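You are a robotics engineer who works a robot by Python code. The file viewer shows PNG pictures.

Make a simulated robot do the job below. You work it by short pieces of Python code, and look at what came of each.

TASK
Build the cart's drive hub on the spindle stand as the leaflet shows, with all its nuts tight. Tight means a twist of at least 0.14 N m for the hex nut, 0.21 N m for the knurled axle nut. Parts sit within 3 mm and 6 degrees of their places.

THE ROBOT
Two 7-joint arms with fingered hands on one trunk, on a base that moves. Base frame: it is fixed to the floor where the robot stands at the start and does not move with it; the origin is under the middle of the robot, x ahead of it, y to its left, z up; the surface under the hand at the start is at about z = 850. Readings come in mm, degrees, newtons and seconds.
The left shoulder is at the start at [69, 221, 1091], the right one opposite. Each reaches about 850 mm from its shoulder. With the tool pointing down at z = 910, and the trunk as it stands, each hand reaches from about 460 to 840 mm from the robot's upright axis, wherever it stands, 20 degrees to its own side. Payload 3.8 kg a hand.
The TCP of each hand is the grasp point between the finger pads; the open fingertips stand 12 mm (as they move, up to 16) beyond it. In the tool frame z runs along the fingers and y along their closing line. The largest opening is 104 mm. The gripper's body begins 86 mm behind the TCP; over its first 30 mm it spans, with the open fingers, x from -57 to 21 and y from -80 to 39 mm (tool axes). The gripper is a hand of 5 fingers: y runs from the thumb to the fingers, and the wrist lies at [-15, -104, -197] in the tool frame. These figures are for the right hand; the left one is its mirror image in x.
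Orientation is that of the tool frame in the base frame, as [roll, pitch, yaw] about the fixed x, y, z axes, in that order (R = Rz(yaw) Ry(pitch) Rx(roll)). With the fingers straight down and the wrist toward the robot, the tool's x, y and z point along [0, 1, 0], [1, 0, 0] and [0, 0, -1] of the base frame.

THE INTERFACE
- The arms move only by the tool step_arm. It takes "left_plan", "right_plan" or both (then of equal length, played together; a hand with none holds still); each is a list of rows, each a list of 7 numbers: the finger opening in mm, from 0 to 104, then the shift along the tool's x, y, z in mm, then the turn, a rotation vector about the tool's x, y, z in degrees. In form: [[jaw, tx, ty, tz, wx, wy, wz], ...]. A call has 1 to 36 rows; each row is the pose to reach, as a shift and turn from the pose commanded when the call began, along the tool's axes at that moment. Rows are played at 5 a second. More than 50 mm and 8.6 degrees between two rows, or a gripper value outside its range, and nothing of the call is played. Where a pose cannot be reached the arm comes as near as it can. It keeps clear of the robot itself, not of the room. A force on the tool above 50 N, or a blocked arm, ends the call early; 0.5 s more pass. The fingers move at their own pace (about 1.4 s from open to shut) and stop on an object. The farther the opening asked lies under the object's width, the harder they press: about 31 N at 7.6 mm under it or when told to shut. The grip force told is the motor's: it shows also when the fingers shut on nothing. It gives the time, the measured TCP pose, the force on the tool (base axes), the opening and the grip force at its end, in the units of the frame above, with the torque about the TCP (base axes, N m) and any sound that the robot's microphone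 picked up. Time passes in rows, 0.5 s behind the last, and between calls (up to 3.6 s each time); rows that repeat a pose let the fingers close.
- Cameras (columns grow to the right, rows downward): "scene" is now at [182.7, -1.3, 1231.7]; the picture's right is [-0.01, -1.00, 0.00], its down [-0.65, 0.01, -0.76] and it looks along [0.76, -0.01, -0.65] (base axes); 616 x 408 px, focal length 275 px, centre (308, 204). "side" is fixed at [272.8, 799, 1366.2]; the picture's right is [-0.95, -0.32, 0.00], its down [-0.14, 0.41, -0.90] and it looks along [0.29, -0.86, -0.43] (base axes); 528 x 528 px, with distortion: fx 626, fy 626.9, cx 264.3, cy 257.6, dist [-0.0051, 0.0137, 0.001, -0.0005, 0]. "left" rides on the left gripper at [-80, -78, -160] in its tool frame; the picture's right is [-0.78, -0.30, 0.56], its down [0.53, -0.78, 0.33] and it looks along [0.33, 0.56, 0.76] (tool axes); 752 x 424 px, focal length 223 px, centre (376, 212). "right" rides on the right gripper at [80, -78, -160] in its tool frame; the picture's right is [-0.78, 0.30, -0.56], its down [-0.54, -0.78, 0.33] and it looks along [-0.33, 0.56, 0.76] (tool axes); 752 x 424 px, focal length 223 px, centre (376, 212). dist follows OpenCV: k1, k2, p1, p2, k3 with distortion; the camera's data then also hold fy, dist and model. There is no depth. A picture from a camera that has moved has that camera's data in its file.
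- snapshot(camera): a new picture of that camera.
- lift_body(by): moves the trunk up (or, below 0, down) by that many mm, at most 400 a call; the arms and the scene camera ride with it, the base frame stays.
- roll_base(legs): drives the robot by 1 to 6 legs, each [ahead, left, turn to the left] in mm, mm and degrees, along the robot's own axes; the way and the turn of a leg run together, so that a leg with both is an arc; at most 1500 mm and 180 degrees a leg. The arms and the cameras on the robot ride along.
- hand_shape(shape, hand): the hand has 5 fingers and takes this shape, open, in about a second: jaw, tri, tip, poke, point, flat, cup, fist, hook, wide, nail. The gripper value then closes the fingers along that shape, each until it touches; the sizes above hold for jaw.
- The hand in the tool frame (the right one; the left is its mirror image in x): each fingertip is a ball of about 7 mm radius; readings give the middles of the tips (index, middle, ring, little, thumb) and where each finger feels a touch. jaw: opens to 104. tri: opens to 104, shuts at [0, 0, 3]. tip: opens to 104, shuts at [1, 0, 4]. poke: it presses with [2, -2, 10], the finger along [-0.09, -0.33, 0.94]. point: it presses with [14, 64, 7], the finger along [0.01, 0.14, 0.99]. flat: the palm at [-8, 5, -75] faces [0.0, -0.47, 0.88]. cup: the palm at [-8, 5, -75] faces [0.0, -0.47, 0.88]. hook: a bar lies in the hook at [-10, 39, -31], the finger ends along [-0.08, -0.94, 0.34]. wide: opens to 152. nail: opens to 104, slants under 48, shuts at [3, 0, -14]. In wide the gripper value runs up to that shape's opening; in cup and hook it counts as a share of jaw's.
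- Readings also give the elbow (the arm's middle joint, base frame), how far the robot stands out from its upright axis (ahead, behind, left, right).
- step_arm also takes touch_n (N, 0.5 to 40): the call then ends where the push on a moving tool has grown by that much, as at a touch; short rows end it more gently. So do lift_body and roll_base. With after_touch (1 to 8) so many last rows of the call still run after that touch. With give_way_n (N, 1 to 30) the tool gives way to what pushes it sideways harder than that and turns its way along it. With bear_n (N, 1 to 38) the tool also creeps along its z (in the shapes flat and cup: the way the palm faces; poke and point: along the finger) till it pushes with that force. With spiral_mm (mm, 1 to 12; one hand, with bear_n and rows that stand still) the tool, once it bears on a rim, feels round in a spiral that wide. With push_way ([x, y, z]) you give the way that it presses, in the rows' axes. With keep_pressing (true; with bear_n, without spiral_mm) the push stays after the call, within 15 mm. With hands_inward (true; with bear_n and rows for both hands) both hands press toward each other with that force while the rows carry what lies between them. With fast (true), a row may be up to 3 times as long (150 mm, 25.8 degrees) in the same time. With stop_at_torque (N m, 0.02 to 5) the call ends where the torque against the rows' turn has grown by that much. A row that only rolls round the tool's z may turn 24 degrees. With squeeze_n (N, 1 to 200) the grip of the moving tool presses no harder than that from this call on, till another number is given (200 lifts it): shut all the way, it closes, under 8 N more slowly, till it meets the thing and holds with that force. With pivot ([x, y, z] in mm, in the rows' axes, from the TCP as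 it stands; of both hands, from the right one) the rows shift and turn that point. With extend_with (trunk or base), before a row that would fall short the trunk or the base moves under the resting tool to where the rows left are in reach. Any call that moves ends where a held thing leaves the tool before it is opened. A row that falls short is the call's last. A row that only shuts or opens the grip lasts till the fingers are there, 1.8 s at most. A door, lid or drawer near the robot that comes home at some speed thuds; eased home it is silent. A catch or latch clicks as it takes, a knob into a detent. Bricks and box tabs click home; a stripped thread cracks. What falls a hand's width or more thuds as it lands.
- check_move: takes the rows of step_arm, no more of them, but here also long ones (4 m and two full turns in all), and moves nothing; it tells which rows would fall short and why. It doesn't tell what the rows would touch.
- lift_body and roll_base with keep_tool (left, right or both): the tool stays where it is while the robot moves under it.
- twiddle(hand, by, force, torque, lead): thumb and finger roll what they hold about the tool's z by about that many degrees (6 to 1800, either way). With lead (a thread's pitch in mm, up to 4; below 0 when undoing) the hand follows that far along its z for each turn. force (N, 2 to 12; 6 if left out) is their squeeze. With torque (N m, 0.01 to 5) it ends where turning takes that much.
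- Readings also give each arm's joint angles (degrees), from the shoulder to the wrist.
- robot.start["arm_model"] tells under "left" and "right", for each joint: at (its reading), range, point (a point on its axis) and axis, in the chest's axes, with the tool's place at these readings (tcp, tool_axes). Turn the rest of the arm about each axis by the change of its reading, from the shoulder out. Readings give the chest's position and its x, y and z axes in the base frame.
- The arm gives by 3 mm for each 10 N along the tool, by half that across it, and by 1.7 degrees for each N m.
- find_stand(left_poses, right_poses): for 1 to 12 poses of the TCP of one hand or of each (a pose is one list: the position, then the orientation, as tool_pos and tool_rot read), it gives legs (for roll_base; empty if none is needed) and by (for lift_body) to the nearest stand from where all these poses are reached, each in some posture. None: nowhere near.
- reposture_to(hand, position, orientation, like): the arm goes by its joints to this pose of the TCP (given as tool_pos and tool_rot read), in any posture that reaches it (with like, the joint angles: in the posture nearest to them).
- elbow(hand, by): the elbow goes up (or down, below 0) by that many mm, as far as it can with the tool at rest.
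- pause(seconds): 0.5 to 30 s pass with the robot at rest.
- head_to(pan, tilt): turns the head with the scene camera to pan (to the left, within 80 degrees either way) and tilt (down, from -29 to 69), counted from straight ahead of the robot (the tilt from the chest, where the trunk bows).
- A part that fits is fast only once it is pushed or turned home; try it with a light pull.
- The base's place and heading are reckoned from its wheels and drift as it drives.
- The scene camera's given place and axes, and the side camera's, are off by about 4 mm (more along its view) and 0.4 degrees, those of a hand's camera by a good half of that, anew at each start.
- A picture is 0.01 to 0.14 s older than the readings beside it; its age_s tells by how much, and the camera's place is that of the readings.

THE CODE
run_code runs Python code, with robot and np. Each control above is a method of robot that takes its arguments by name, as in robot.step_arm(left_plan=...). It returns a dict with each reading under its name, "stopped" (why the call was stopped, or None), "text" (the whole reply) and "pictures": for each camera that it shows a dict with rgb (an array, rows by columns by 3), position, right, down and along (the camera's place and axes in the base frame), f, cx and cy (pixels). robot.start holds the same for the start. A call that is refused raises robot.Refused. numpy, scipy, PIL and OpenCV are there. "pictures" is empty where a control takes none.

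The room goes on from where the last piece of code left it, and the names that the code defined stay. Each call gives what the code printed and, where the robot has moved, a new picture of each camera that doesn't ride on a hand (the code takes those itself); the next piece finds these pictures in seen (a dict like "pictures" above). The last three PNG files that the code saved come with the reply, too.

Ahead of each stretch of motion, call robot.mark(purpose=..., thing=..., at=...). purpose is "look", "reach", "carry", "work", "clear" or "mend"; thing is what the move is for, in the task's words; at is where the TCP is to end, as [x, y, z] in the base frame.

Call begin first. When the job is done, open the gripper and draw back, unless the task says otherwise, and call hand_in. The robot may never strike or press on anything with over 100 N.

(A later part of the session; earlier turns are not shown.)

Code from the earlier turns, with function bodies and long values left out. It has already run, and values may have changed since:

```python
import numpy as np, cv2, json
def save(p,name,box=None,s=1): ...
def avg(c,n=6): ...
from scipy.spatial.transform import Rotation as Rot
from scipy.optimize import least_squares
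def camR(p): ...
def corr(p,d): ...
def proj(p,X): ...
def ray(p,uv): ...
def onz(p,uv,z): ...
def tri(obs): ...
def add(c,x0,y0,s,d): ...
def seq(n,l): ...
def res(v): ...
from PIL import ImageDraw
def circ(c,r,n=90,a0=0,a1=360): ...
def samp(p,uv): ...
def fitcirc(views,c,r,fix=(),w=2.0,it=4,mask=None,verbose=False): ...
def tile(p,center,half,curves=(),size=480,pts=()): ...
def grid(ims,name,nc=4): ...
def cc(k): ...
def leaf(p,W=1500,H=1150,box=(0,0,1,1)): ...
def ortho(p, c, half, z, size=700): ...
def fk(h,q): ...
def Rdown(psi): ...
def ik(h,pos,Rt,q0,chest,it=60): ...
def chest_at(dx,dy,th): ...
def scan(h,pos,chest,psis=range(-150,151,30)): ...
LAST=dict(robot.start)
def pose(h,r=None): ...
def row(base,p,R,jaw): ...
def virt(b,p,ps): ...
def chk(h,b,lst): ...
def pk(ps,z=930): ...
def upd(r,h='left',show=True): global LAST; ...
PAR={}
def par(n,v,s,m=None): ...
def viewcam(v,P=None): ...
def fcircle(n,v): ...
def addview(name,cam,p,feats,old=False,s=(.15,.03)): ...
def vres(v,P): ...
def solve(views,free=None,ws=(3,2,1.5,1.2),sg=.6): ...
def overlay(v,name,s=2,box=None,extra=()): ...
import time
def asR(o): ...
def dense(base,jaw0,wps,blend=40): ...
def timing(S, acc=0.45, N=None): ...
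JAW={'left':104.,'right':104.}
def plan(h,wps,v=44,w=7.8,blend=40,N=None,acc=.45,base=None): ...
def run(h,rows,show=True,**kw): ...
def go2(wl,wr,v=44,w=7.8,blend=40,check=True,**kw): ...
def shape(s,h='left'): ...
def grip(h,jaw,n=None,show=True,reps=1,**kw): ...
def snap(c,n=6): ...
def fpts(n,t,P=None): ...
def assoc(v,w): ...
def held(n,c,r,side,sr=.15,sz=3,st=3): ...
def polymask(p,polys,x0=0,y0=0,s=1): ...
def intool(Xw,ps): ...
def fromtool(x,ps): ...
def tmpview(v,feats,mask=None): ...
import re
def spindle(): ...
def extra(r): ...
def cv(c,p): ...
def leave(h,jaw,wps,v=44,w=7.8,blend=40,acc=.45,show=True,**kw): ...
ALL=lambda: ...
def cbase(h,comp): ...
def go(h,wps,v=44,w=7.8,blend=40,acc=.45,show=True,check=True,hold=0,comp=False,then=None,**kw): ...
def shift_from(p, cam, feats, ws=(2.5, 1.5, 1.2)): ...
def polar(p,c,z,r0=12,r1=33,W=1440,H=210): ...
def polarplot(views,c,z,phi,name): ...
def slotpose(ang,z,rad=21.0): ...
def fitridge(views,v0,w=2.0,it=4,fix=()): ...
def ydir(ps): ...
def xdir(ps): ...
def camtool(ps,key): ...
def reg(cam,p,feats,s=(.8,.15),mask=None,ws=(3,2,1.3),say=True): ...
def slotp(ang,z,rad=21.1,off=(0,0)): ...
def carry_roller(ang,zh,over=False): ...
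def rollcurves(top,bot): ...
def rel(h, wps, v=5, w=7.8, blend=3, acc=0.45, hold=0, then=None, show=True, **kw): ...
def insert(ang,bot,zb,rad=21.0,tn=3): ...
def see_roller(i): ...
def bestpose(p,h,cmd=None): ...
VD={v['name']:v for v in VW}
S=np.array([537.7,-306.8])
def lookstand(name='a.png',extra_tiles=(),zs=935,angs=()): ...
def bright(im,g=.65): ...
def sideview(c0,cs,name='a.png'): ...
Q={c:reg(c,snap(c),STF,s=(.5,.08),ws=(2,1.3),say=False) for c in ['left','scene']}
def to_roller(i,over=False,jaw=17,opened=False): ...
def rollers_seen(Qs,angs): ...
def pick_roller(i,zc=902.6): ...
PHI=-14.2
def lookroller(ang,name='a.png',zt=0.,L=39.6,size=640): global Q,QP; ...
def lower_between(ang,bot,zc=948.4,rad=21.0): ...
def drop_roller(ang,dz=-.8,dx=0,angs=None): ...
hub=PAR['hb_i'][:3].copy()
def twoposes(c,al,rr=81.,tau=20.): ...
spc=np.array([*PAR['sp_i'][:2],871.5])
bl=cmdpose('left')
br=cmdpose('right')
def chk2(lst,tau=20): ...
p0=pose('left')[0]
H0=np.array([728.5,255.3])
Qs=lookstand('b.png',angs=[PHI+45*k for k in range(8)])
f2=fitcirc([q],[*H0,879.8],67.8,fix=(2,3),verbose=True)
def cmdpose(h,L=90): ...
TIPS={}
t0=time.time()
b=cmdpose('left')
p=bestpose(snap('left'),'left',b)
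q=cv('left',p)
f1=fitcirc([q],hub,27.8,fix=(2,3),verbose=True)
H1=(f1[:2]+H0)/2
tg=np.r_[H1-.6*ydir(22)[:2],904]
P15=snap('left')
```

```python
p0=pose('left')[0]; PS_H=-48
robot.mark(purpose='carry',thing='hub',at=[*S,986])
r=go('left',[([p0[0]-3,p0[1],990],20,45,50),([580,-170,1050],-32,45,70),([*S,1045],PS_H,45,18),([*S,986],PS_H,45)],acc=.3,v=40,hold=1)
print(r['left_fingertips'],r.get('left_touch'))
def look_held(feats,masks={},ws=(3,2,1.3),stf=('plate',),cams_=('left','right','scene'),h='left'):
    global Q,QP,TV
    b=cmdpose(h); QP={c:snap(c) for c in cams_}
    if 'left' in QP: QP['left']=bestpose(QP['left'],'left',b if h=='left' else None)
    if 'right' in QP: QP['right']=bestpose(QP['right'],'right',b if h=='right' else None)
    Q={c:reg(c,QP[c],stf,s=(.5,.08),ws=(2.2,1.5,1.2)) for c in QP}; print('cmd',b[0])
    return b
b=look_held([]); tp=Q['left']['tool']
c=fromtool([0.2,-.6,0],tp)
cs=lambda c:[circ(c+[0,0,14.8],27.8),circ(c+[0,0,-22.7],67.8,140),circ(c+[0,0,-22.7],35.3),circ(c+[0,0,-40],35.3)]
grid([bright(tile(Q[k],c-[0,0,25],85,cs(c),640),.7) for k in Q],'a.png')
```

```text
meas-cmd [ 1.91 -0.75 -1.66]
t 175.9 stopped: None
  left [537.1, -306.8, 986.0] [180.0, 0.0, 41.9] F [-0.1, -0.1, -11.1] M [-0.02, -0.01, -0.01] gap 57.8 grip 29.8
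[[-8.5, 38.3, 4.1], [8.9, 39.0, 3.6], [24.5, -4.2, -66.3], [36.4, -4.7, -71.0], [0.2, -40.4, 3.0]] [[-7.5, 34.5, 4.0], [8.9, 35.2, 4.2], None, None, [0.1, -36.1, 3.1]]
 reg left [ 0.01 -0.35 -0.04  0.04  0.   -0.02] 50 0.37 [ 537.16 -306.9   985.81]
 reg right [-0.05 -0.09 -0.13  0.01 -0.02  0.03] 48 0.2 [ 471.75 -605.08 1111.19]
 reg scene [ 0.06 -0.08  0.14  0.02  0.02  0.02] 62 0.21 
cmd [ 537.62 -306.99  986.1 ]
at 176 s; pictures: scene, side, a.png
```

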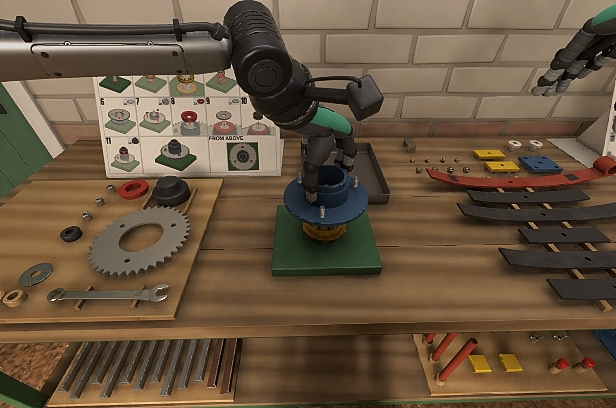

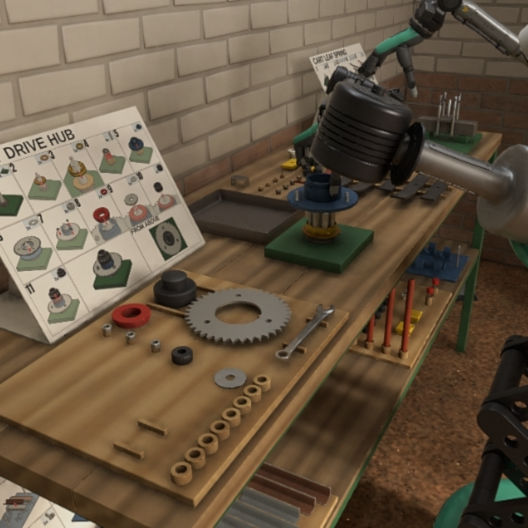

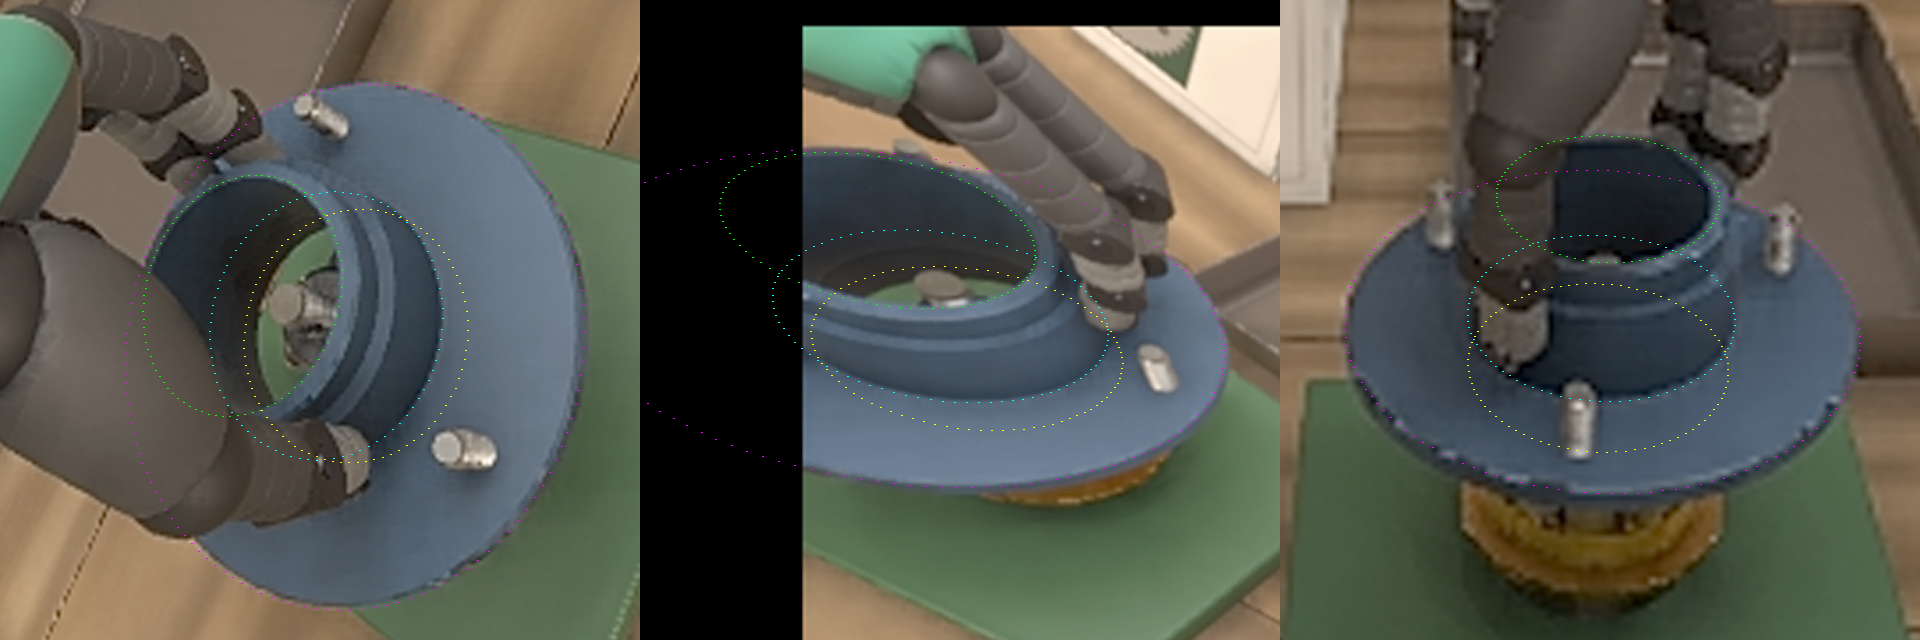

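```python
def fitbody(views,c0,circles,ws=(2.5,1.8,1.3),st=2.,sp=(3,3,2),t0=(0,0),minG=9):
    # circles: (dz, r, side[, dx, dy]); returns centre, tilt (deg about x, y)
    x=np.r_[c0,t0].astype(float); x0=x.copy()
    def pts(x,ci,a):
        dz,r=ci[:2]; ox,oy=(ci[3:5] if len(ci)>3 else (0,0)); R=Rot.from_rotvec(np.radians([x[3],x[4],0])).as_matrix()
        return np.stack([ox+r*np.cos(a),oy+r*np.sin(a),np.full(len(a),dz)],1)@R.T+x[:3]
    for w in ws:
        obs=[]
        for p in views:
            H,W=p['rgb'].shape[:2]
            for ci in circles:
                L=np.linalg.norm(np.diff(proj(p,pts(x,ci,np.linspace(0,6.28,41))),axis=0),axis=1).sum(); a=np.linspace(0,2*np.pi,int(np.clip(L/2,14,140)),endpoint=False)
                Xs=pts(x,ci,a)
                if ci[2]:
                    d=Xs-p['position']; d=-d[:,:2]/d[:,2:3]; a=a[ci[2]*(d[:,0]*np.cos(a)+d[:,1]*np.sin(a))>-.1]
                if len(a)<3: continue
                u=proj(p,pts(x,ci,a)); tg=proj(p,pts(x,ci,a+.002))-u; n=np.stack([tg[:,1],-tg[:,0]],1); n/=np.linalg.norm(n,axis=1)[:,None]
                ts=np.arange(-w,w+.01,.1); Sx=u[:,None]+ts[None,:,None]*n[:,None]
                g=np.linalg.norm(samp(p,Sx+.6*n[:,None])-samp(p,Sx-.6*n[:,None]),axis=-1); k=g.argmax(1)
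                ok=(k>0)&(k<len(ts)-1)&(g.max(1)>minG)&(u[:,0]>3)&(u[:,1]>3)&(u[:,0]<W-3)&(u[:,1]<H-3)
                if ok.sum()>2: obs.append((p,ci,a[ok],Sx[np.arange(len(a)),k][ok],n[ok]))
        def rs(x): return np.concatenate([((proj(p,pts(x,ci,a))-e)*n).sum(1) for p,ci,a,e,n in obs]+[(x-x0)/np.array([*sp,st,st])*.4])
        s=least_squares(rs,x,loss='cauchy',f_scale=.35); x=s.x
    print('body',x,len(s.fun),round(float(np.median(abs(s.fun))),2))
    return x,[pts(x,ci,np.linspace(0,2*np.pi,int(40+ci[1]*1.5))) for ci in circles]
HUBC=[(54.8,27.8,-1),(17.3,67.8,1),(11.6,67.8,-1),(17.3,35.3,-1),(54.8,31.3,1)]
x,cs=fitbody(list(Q.values()),c-[0,0,40],HUBC)
print('bottom centre - spindle',x[:2]-S,'in tool',intool(x,tp))
grid([bright(tile(Q[k],c-[0,0,25],85,cs,640),.7) for k in Q],'a.png')
```

```text
body [ 537.41 -306.79  944.6    -0.97    0.74] 576 0.32
bottom centre - spindle [-0.29  0.01] in tool [ 0.27  0.03 41.22]
at 176 s; pictures: a.png
```

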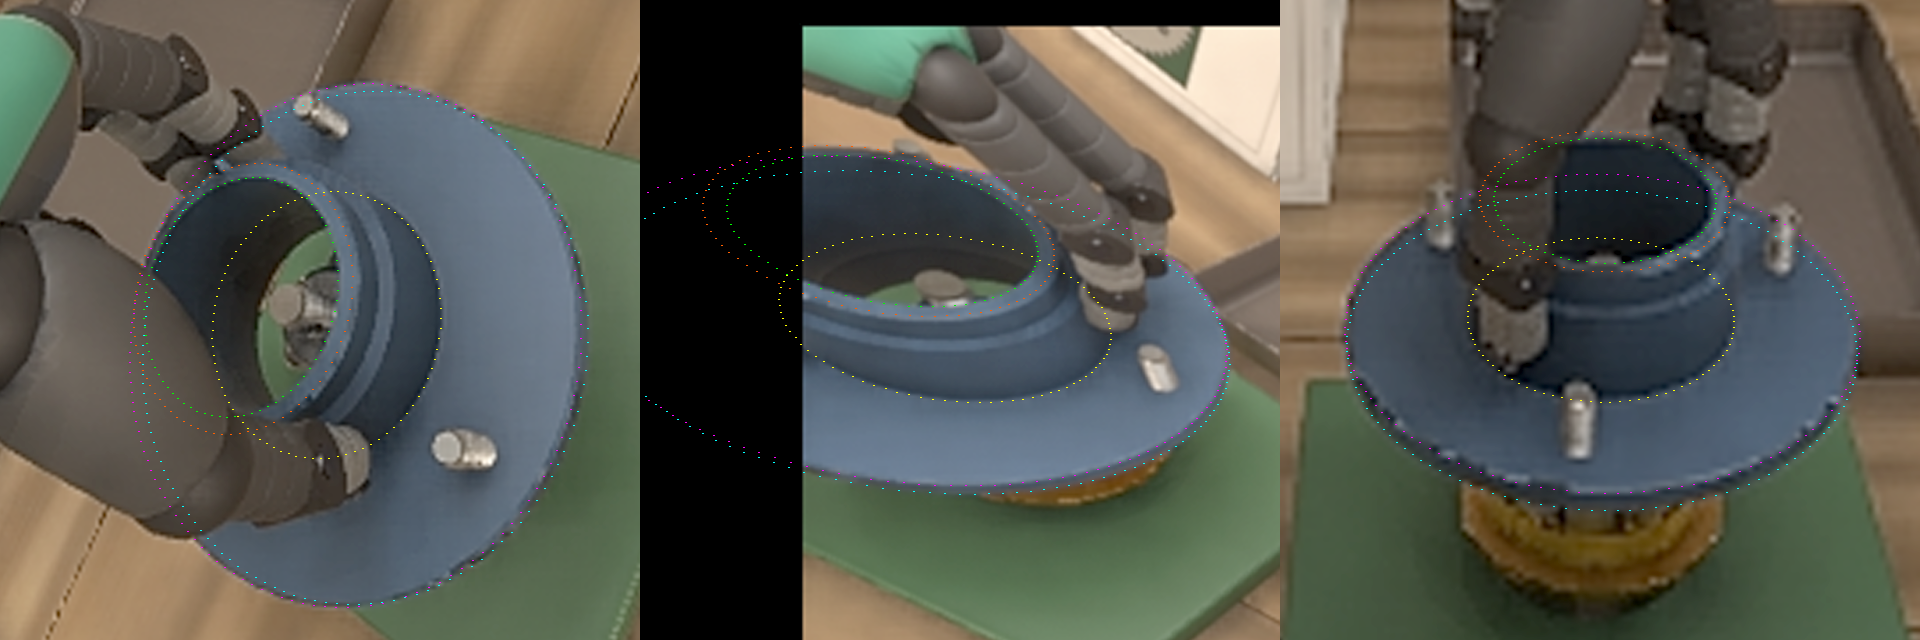

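```python
def relR(h,wps,v=5,w=3.,blend=3,acc=.45,hold=0,then=None,show=True,piv=None,**kw):
    # waypoints: (shift of the pivot in base axes, rotation vector in base axes (deg), jaw); piv: offset from the TCP in base axes
    b=cmdpose(h); piv=np.zeros(3) if piv is None else np.array(piv,float); W=[]
    for x in wps:
        Rm=Rot.from_rotvec(np.radians(x[1])).as_matrix(); W.append((b[0]+np.array(x[0],float)+piv-Rm@piv,Rm@b[1],x[2]))
    rows=plan(h,W,v,w,blend,acc=acc,base=b); rows+=[rows[-1]]*hold
    if then is not None: rows+=[[then]+rows[-1][1:]]
    r=run(h,rows,show,**kw); extra(r); return r
robot.mark(purpose='carry',thing='hub over the rollers',at=[*S,935])
r=relR('left',[([0,-.3,-5],[.6,-.45,0],45),([0,-.3,-54],[.6,-.45,0],45)],v=3.5,piv=[0,0,-35],touch_n=6)
print(r['left_fingertips'],r.get('left_touch'))
b=look_held([]); tp=Q['left']['tool']
x,cs=fitbody(list(Q.values()),fromtool([.2,-.3,41.2],tp),HUBC); print(x[:2]-S)
grid([bright(tile(Q[k],x[:3]+[0,0,15],85,cs,640),.7) for k in Q],'a.png')
```

```text
t 180.1 stopped: stopped in row 18 (left hand): the force on the tool changed by as much as was asked; the commanded pose now lies on the row's line, as far along as the tool got
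  left [536.5, -307.9, 936.5] [-179.7, -0.8, 41.9] F [0.7, -0.4, -8.5] M [0.0, -0.03, 0.0] gap 57.8 grip 29.6
  >> stopped in row 18 (left hand): the force on the tool changed by as much as was asked; the commanded pose now lies on the row's line, as far along as the tool got
[[-9.6, 36.6, 4.7], [8.9, 39.0, 3.6], [25.1, -3.5, -65.6], [36.4, -4.7, -71.0], [0.2, -40.4, 3.0]] [[-6.9, 34.2, 4.8], [9.1, 35.1, 4.9], None, None, [1.0, -35.5, 2.2]]
 reg left [-0.67  0.27 -0.16 -0.04 -0.07  0.03] 60 0.15 [ 537.51 -307.16  936.35]
 reg right [-0.03 -0.03 -0.13  0.02 -0.02 -0.01] 49 0.29 [ 471.52 -605.14 1111.15]
 reg scene [-0.02  0.04  0.15  0.   -0.    0.02] 71 0.3 
cmd [ 537.2  -307.38  936.17]
body [ 538.88 -306.03  894.69   -0.02   -0.09] 584 0.34
[1.18 0.77]
at 180 s; pictures: scene, side, a.png
```

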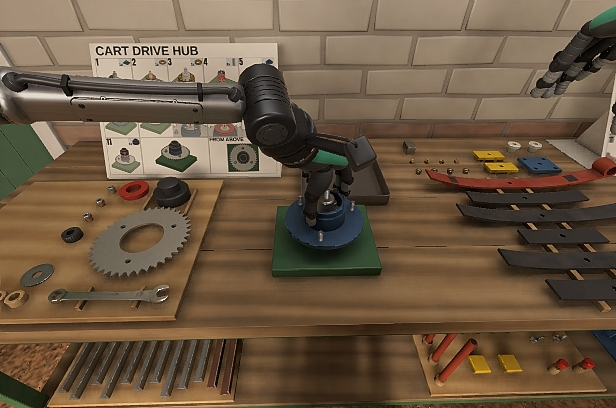

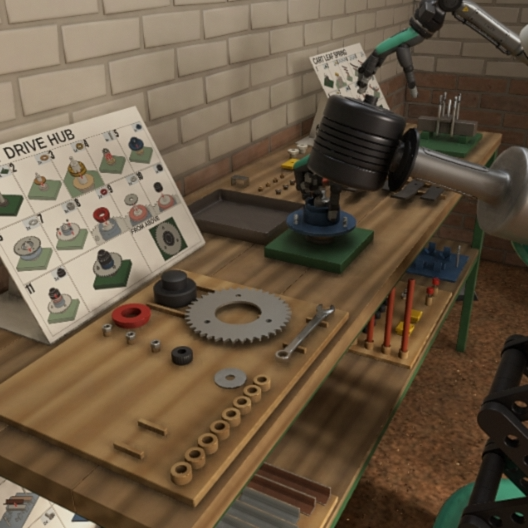

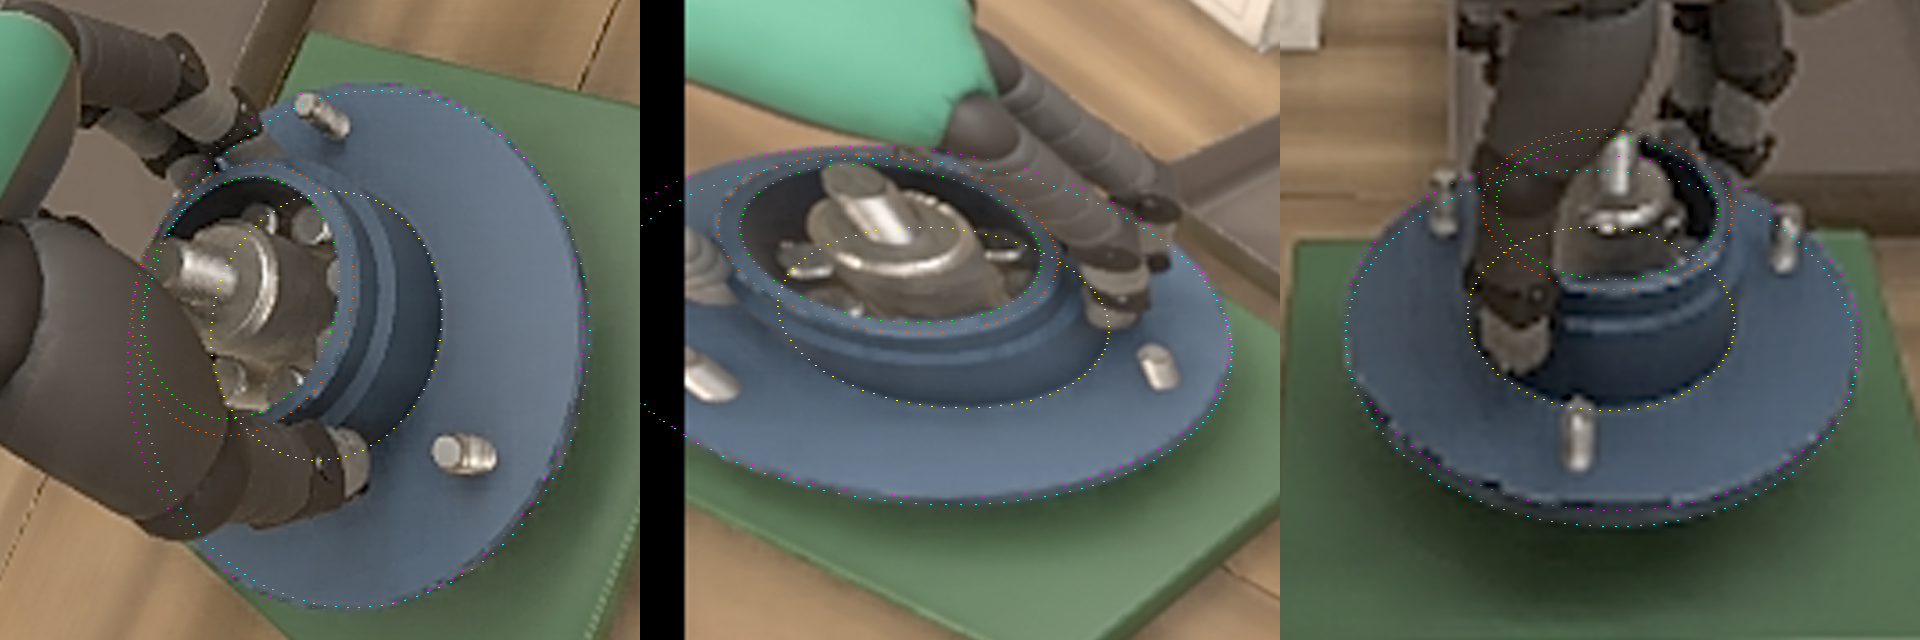

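```python
# tooth phase of the sprocket
def toothphase(p,c,z=873.6):
    a=np.radians(np.arange(0,360,.25)); val=0
    for rr in (78,80,81.5):
        u=proj(p,np.stack([c[0]+rr*np.cos(a),c[1]+rr*np.sin(a),np.full_like(a,z)],1)); s_=samp(p,u); ok=(u[:,0]>1)&(u[:,0]<p['rgb'].shape[1]-1)&(u[:,1]>1)&(u[:,1]<p['rgb'].shape[0]-1)
        val=val+((s_[:,2]-s_[ok,2].mean())*ok)@np.exp(1j*40*a)
    return np.degrees(np.angle(val))/40
print([round(toothphase(viewcam(VD[n]),PAR['sp_i']),2) for n in ['l0','l1','r0','r1','sc0','sc1']])
print([np.degrees(np.arctan2(*(PAR[k][:2]-PAR['sp_i'][:2])[::-1])) for k in('hA','hB','hC')],[np.linalg.norm(PAR[k][:2]-PAR['sp_i'][:2]) for k in('hA','hB','hC')],PAR['hA'])
robot.mark(purpose='clear',thing='hub',at=[*S,1010])
b=cmdpose('left'); JAW['left']=84.
rows=[row(b,b[0]+[0,0,-2],b[1],45),row(b,b[0]+[0,0,-4],b[1],45),row(b,b[0]+[0,0,-4],b[1],84)]
AL0=85.5; spc=np.array([*PAR['sp_i'][:2],871.8]); t=twoposes(spc+[0,0,75],AL0,95)
wl=[([*b[0][:2],1010],-48,84,25),([545,-130,1010],Rdown(-30)@Rot.from_euler('y',-8,degrees=True).as_matrix(),90,80),(t['left'][0]+[0,0,35],t['left'][1],100,25),(*t['left'],104)]
rows+=plan('left',wl,base=b,acc=.4)
tx=robot.check_move(left_plan=rows)['text']; print(tx.split('\n')[0]); assert tx.startswith('every')
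r=run('left',rows); extra(r)
Qs={c:reg(c,snap(c),['plate'],s=(.5,.08),ws=(2,1.3)) for c in ['right','scene']}; Qs['side']=viewcam(dict(name='x',cam='side',p=snap('side',6),old=True))
xh,cs=fitbody([Qs['right'],Qs['scene']],[*S,893.3],HUBC); print(xh[:2]-S)
grid([bright(tile(Qs[k],xh[:3]+[0,0,25],85,cs,640),.7) for k in Qs],'a.png')
```

```text
[np.float64(-1.4), np.float64(-0.14), np.float64(0.44), np.float64(1.84), np.float64(0.41), np.float64(1.53)]
[np.float64(50.584629097189584), np.float64(-69.5000050900551), np.float64(170.42125695257727)] [np.float64(53.99524106679781), np.float64(54.05894853798082), np.float64(54.02687794970378)] [623.24  57.05 873.56   4.48]
every row is in reach
t 185.6 stopped: None
  left [597.8, 111.6, 949.0] [179.8, 20.1, 85.4] F [0.2, -0.1, -0.6] M [0.01, -0.04, -0.04] gap 103.6 grip 0.1
 reg right [ 0.08  0.42  0.12 -0.06  0.03 -0.07] 48 0.14 [ 470.37 -604.35 1112.36]
 reg scene [ 0.02  0.07  0.19 -0.01  0.01  0.02] 72 0.26 
body [ 538.74 -305.86  895.48   -0.02   -0.2 ] 396 0.26
[1.04 0.94]
at 186 s; pictures: scene, side, a.png
```

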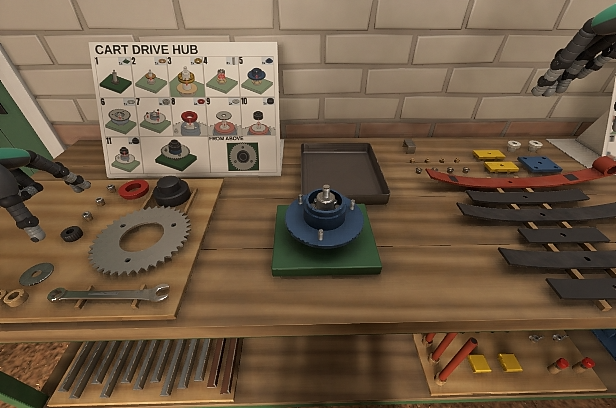

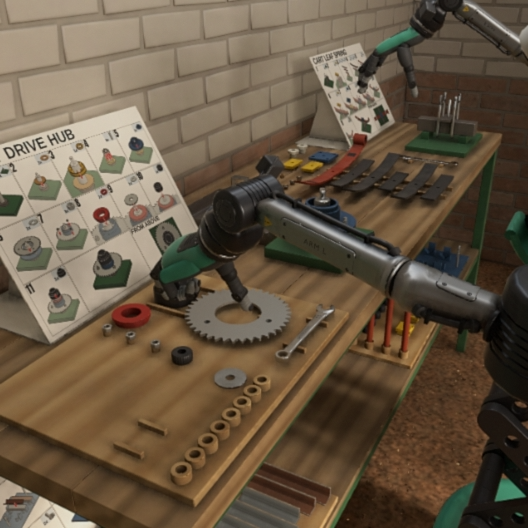

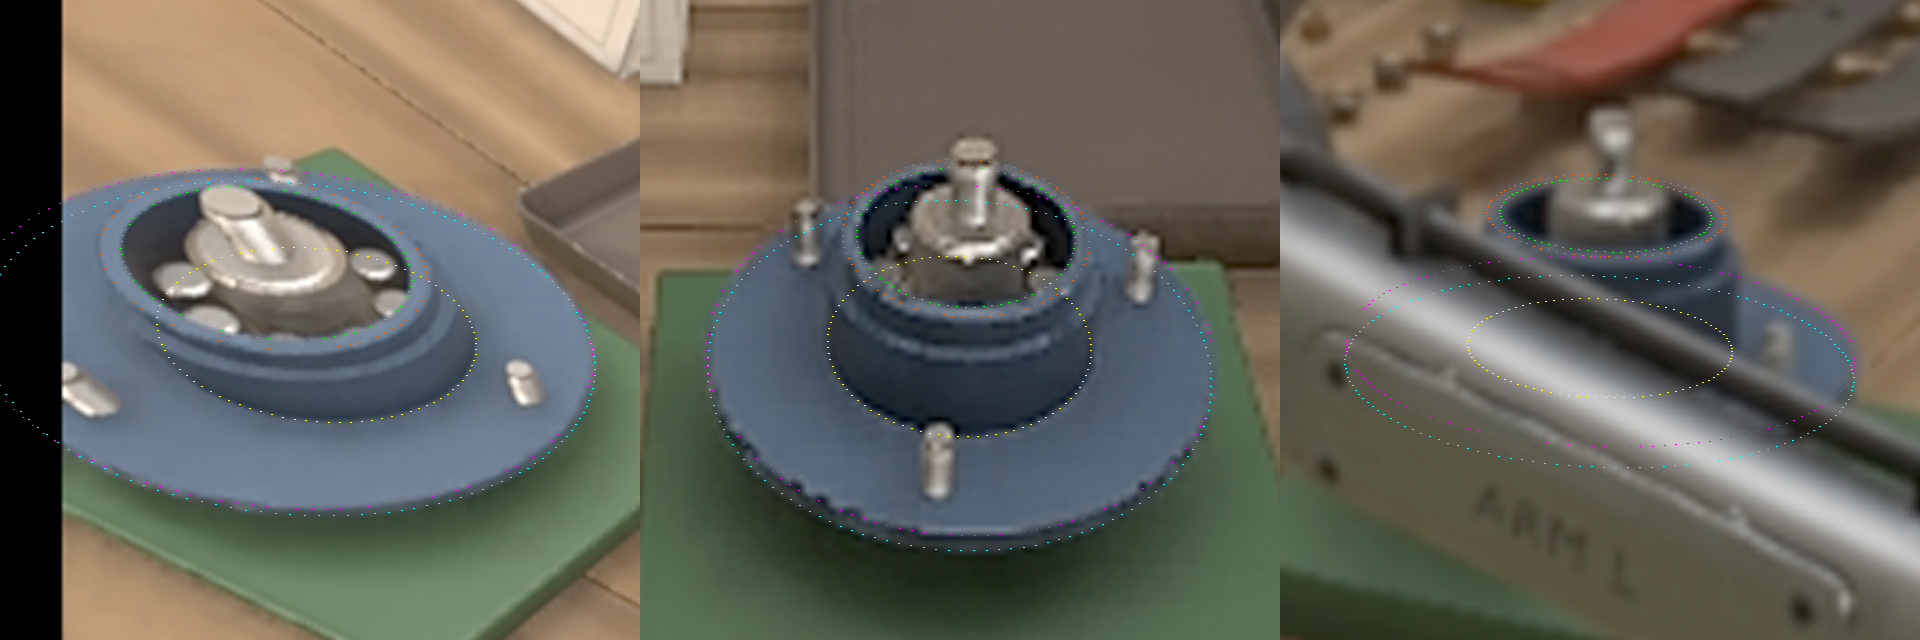

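```python
def studfit(views,c,a0,z,rt=3.3,Rp=54.0,free_z=True):
    res_=[]
    for k in range(3):
        p0_=np.r_[c[:2]+Rp*ydir(a0+120*k)[:2],z]
        res_.append([fitcirc([v],p0_,rt,fix=(2,3),w=2.0)[:2] for v in views])
        print(k,[ '%.1f/%.1f'%(np.degrees(np.arctan2(*(r_-c[:2])[::-1]))-120*k if k<2 else np.degrees(np.arctan2(*(r_-c[:2])[::-1]))+120,np.linalg.norm(r_-c[:2])) for r_ in res_[-1]])
    return res_
Qs={c:reg(c,snap(c,14),['plate'],s=(.5,.08),ws=(2,1.3)) for c in ['right','scene']}
HA=40.6
def studcurves(c,a0,zt=930.8,zb=912.8): 
    return [np.concatenate([circ(np.r_[c[:2]+54*ydir(a0+120*k)[:2],zt],3.2,24) for k in range(3)]),np.concatenate([circ(np.r_[c[:2]+54*ydir(a0+120*k)[:2],zb],3.9,24) for k in range(3)])]
ims=[]
for q_,cc_,dz in [(Q['left'],x,-.8),(Qs['right'],xh,0),(Qs['scene'],xh,0)]:
    for k in range(3): ims.append(tile(q_,np.r_[cc_[:2]+54*ydir(HA+120*k)[:2],922],16,studcurves(cc_,HA,930.8+dz,912.8+dz),480))
grid(ims,'a.png',3)
```

```text
reg right [ 0.08  0.42  0.12 -0.06  0.03 -0.07] 48 0.15 [ 470.38 -604.35 1112.37]
 reg scene [ 0.02  0.07  0.18 -0.01  0.01  0.02] 72 0.27
at 186 s; pictures: a.png
```

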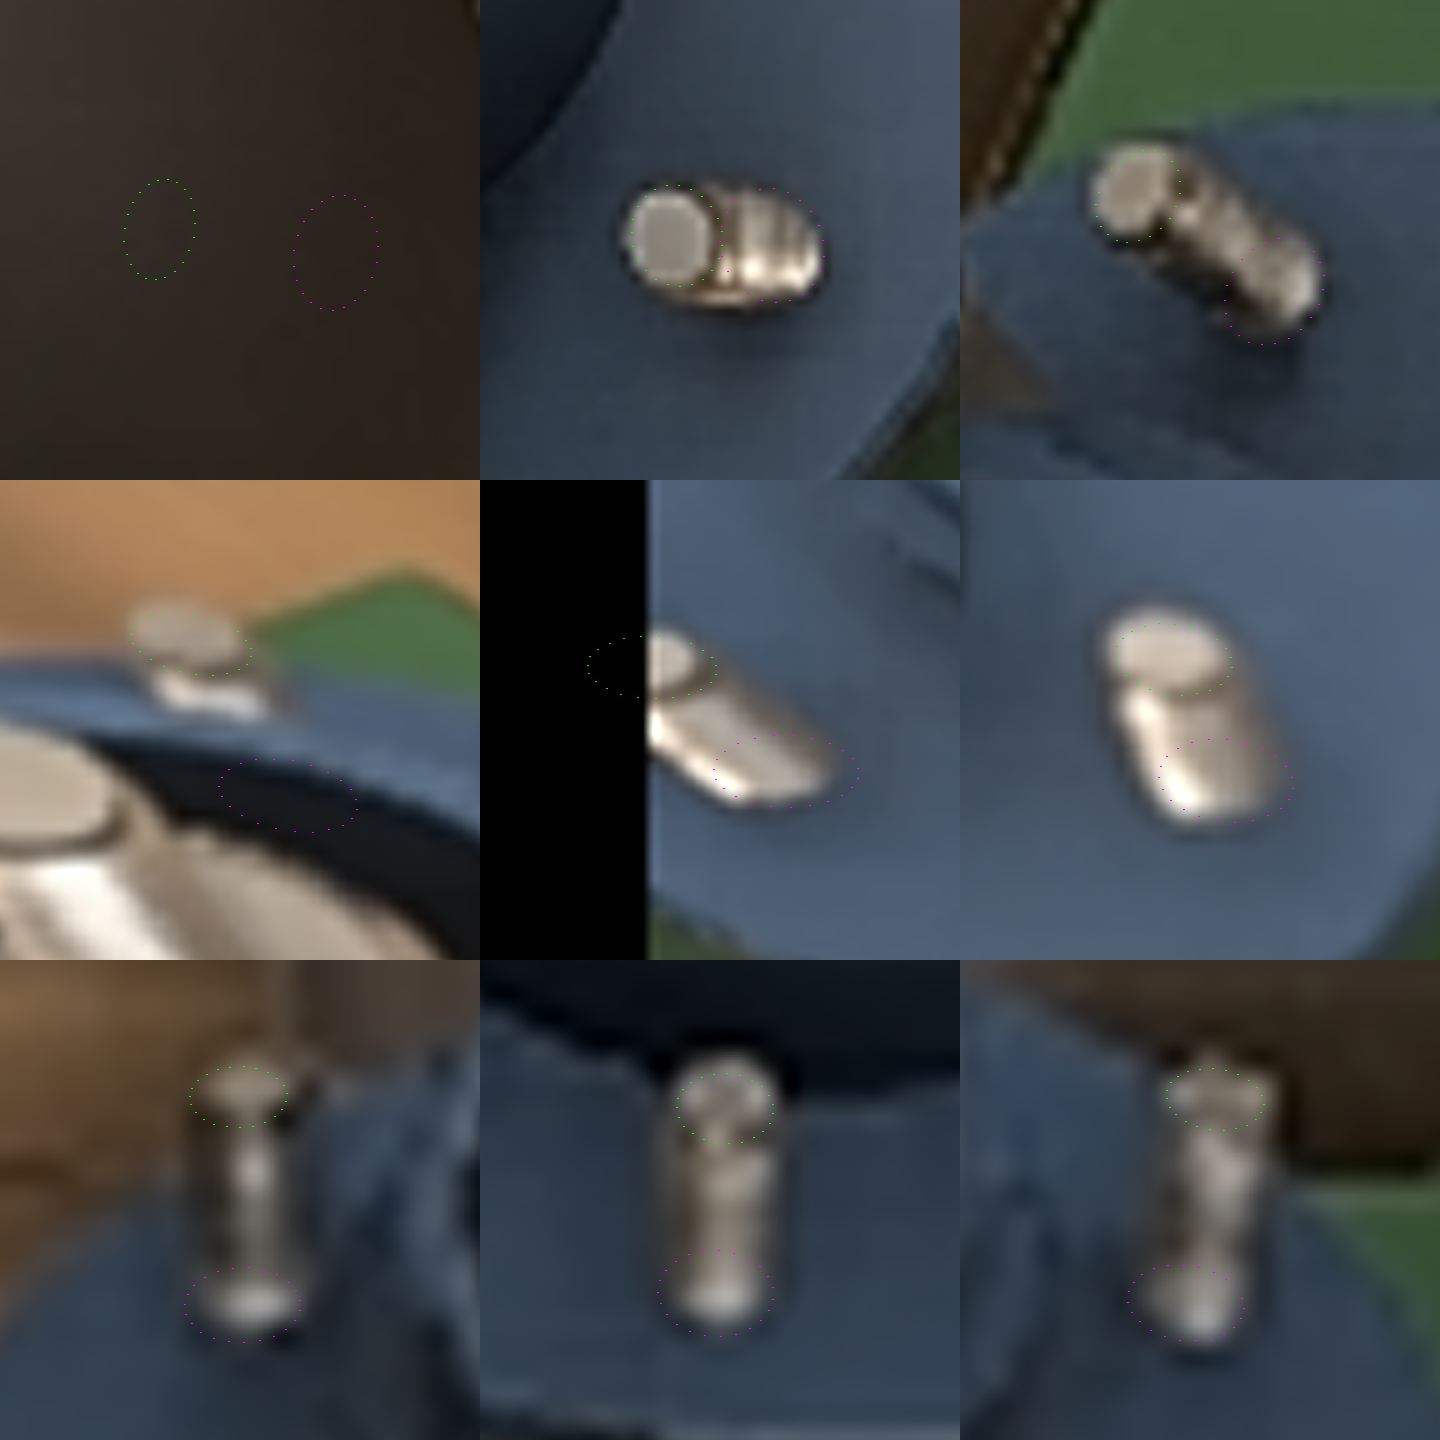

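```python
AL0=85.9
def go2(wl,wr,v=44,w=7.8,blend=40,acc=.45,hold=0,**kw):
    bl=cmdpose('left'); br=cmdpose('right')
    N=max(len(plan('left',wl,v,w,blend,acc=acc,base=bl)),len(plan('right',wr,v,w,blend,acc=acc,base=br)))
    a=plan('left',wl,v,w,blend,N,acc,bl); b=plan('right',wr,v,w,blend,N,acc,br); a+=[a[-1]]*hold; b+=[b[-1]]*hold
    t=robot.check_move(left_plan=a,right_plan=b)['text']
    if not t.startswith('every row'): raise RuntimeError(t)
    r=robot.step_arm(left_plan=a,right_plan=b,**kw); JAW['left']=a[-1][0]; JAW['right']=b[-1][0]; upd(r,'both'); extra(r); return r
t=twoposes(spc+[0,0,32],AL0,87)
robot.mark(purpose='reach',thing='sprocket (both hands)',at=list(t['left'][0]))
shape('tip','left'); shape('tip','right')
Rm=Rdown(-5)@Rot.from_euler('y',12,degrees=True).as_matrix()
r=go2([(t['left'][0]+[0,0,25],t['left'][1],70),(*t['left'],64)],[([545,-250,1075],Rm,80,90),(t['right'][0]+[0,-5,70],t['right'][1],64,40),(*t['right'],64)],acc=.4,hold=1)
print(r['left_fingertips'],r['right_fingertips'])
bl=cmdpose('left'); br=cmdpose('right'); print(bl[0],t['left'][0],br[0],t['right'][0])
PS={'left':bestpose(snap('left'),'left',bl),'right':bestpose(snap('right'),'right',br),'scene':snap('scene')}
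SPF=['sp_i','hA','hB','hC']
Qp={c:reg(c,PS[c],SPF,s=(.5,.08),ws=(2.5,1.5,1.2)) for c in PS}
grid([tile(Qp[c],spc,110,[fpts(n,np.linspace(0,1,40)) for n in SPF],640) for c in Qp],'a.png')
```

```text
t 186.5 stopped: None
  left [597.8, 111.5, 949.0] [179.8, 20.1, 85.4] F [0.0, 0.8, 0.0] M [0.0, 0.01, -0.02] gap 96.2 grip 0.1
[[0.3, 58.3, 1.6], [9.1, -2.4, -41.7], [25.4, -6.7, -54.3], [36.4, -9.1, -62.5], [0.2, -59.7, 1.6]]
t 187.5 stopped: None
  right [470.9, -605.5, 1111.4] [179.9, 0.0, 84.1] F [-0.4, -0.1, -1.2] M [-0.01, -0.01, 0.01] gap 97.7 grip 0.1
[[0.3, 58.3, 2.6], [-9.2, -3.7, -44.6], [-24.2, -7.0, -49.6], [-37.1, -8.9, -55.4], [0.0, -58.0, 2.2]]
t 193.3 stopped: None
  left [595.4, 102.7, 906.4] [180.0, 20.1, 85.9] F [-0.2, -0.7, 1.1] M [-0.03, 0.01, -0.03] gap 67.6 grip 0.0
  right [582.6, -73.6, 907.4] [180.0, -19.9, 85.9] F [1.3, 0.1, -0.3] M [0.02, 0.0, -0.01] gap 67.7 grip 0.0
[[0.4, 38.3, 3.4], [9.0, -4.3, -46.9], [25.4, -6.7, -54.3], [37.9, -7.6, -61.5], [0.4, -39.9, 3.2]] [[0.0, 38.6, 4.3], [-9.2, -2.7, -47.0], [-24.5, -6.5, -55.0], [-36.5, -7.7, -62.2], [-0.8, -39.8, 2.4]]
[595.23 103.24 907.04] [595.26 103.3  907.09] [582.05 -72.41 907.38] [582.65 -72.64 907.09]
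 reg left [ 0.45  0.29  0.24 -0.04  0.02 -0.  ] 118 0.12 [595.01 102.28 906.18]
 reg right [-0.41  0.65  0.81 -0.08  0.   -0.02] 118 0.21 [581.89 -73.21 906.21]
 reg scene [-0.01  0.04 -0.05 -0.01 -0.01 -0.  ] 77 0.2
at 193 s; pictures: scene, side, a.png
```

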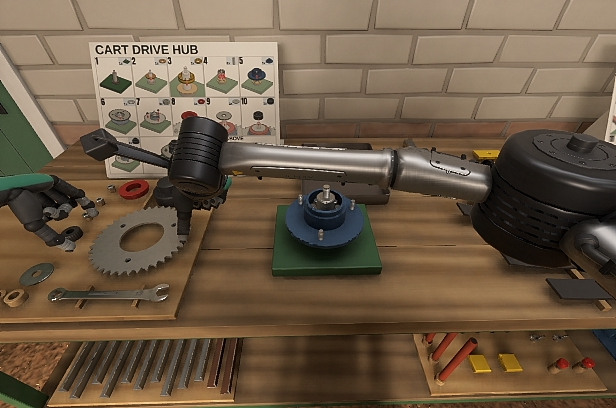

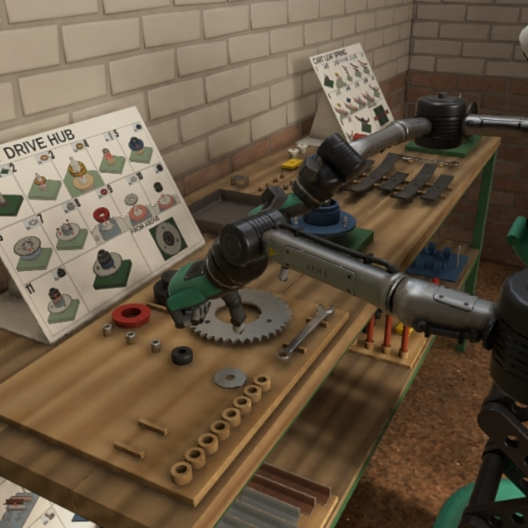

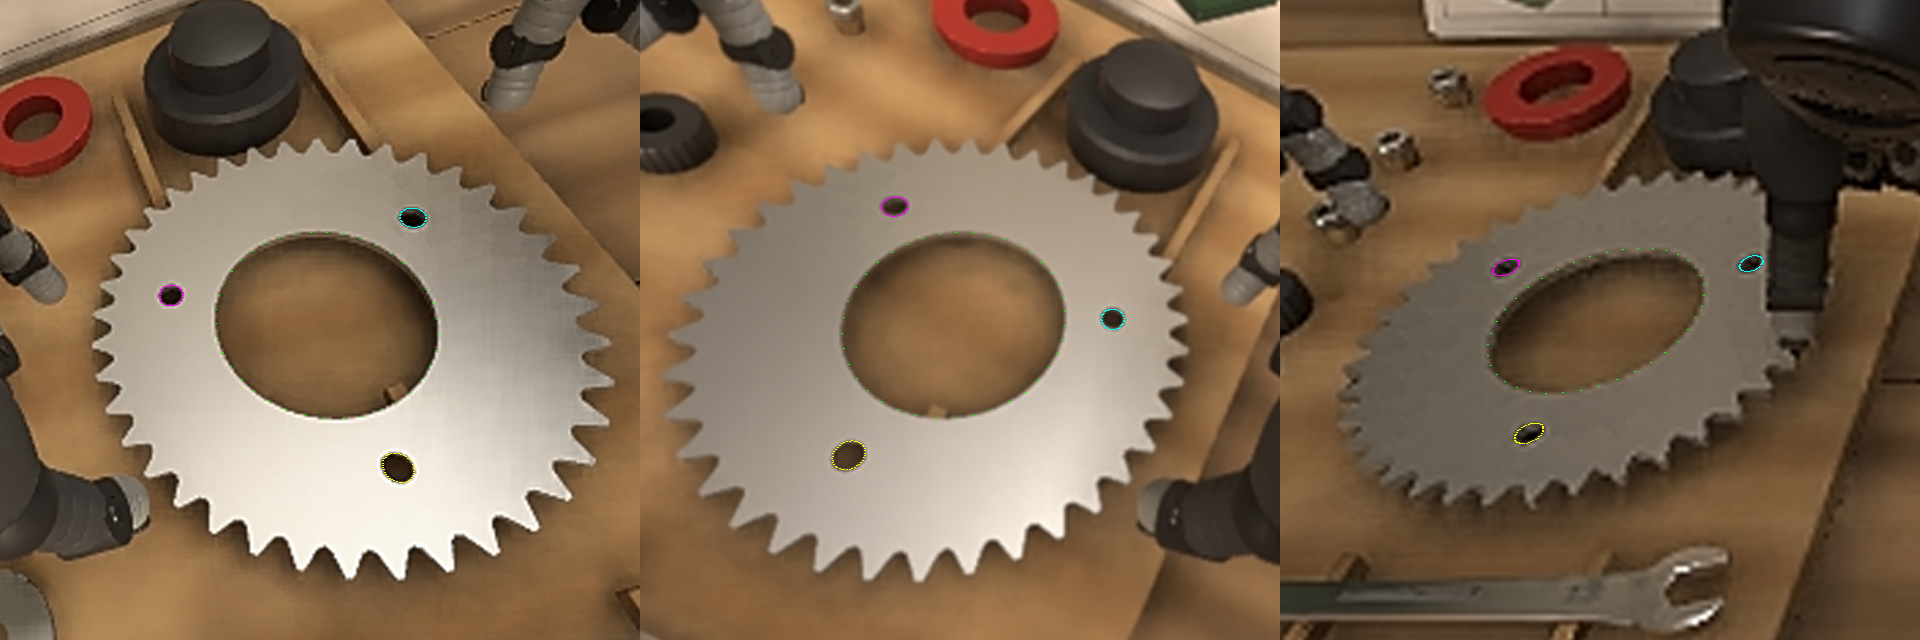

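```python
print(LAST['right_elbow'],LAST['left_elbow'],LAST['right_joint angles'],LAST['left_joint angles'])
print([round(toothphase(Qp[c],PAR['sp_i']),2) for c in Qp])
c0=PAR['sp_i'][:3]
ims=[]
for c in ('left','right'):
    im=ortho(Qp[c],c0,100,c0[2],900); dr=ImageDraw.Draw(im)
    for a in (AL0-27,AL0+27,AL0+180-27,AL0+180+27):
        p_=86*ydir(a); X_,Y_=450-p_[1]*4.5,450-p_[0]*4.5; dr.ellipse((X_-29,Y_-29,X_+29,Y_+29),outline='#00ff00')
    ims.append(im)
grid(ims,'a.png')
pt=c0+36.4*ydir(-35); grid([bright(tile(Qp['left'],pt,22,[circ(c0-[0,0,dz],36.4,200) for dz in (0,3,5)],700))],'b.png')
```

```text
[346.2, -452.0, 1089.8] [191.4, 315.4, 1090.1] [100.5, 4.1, -89.8, 86.6, -126.1, 66.1, -89.3] [111.9, 94.4, -100.8, 111.4, 90.3, -48.3, 29.5]
[np.float64(-1.47), np.float64(1.46), np.float64(0.4)]
at 193 s; pictures: a.png, b.png
```

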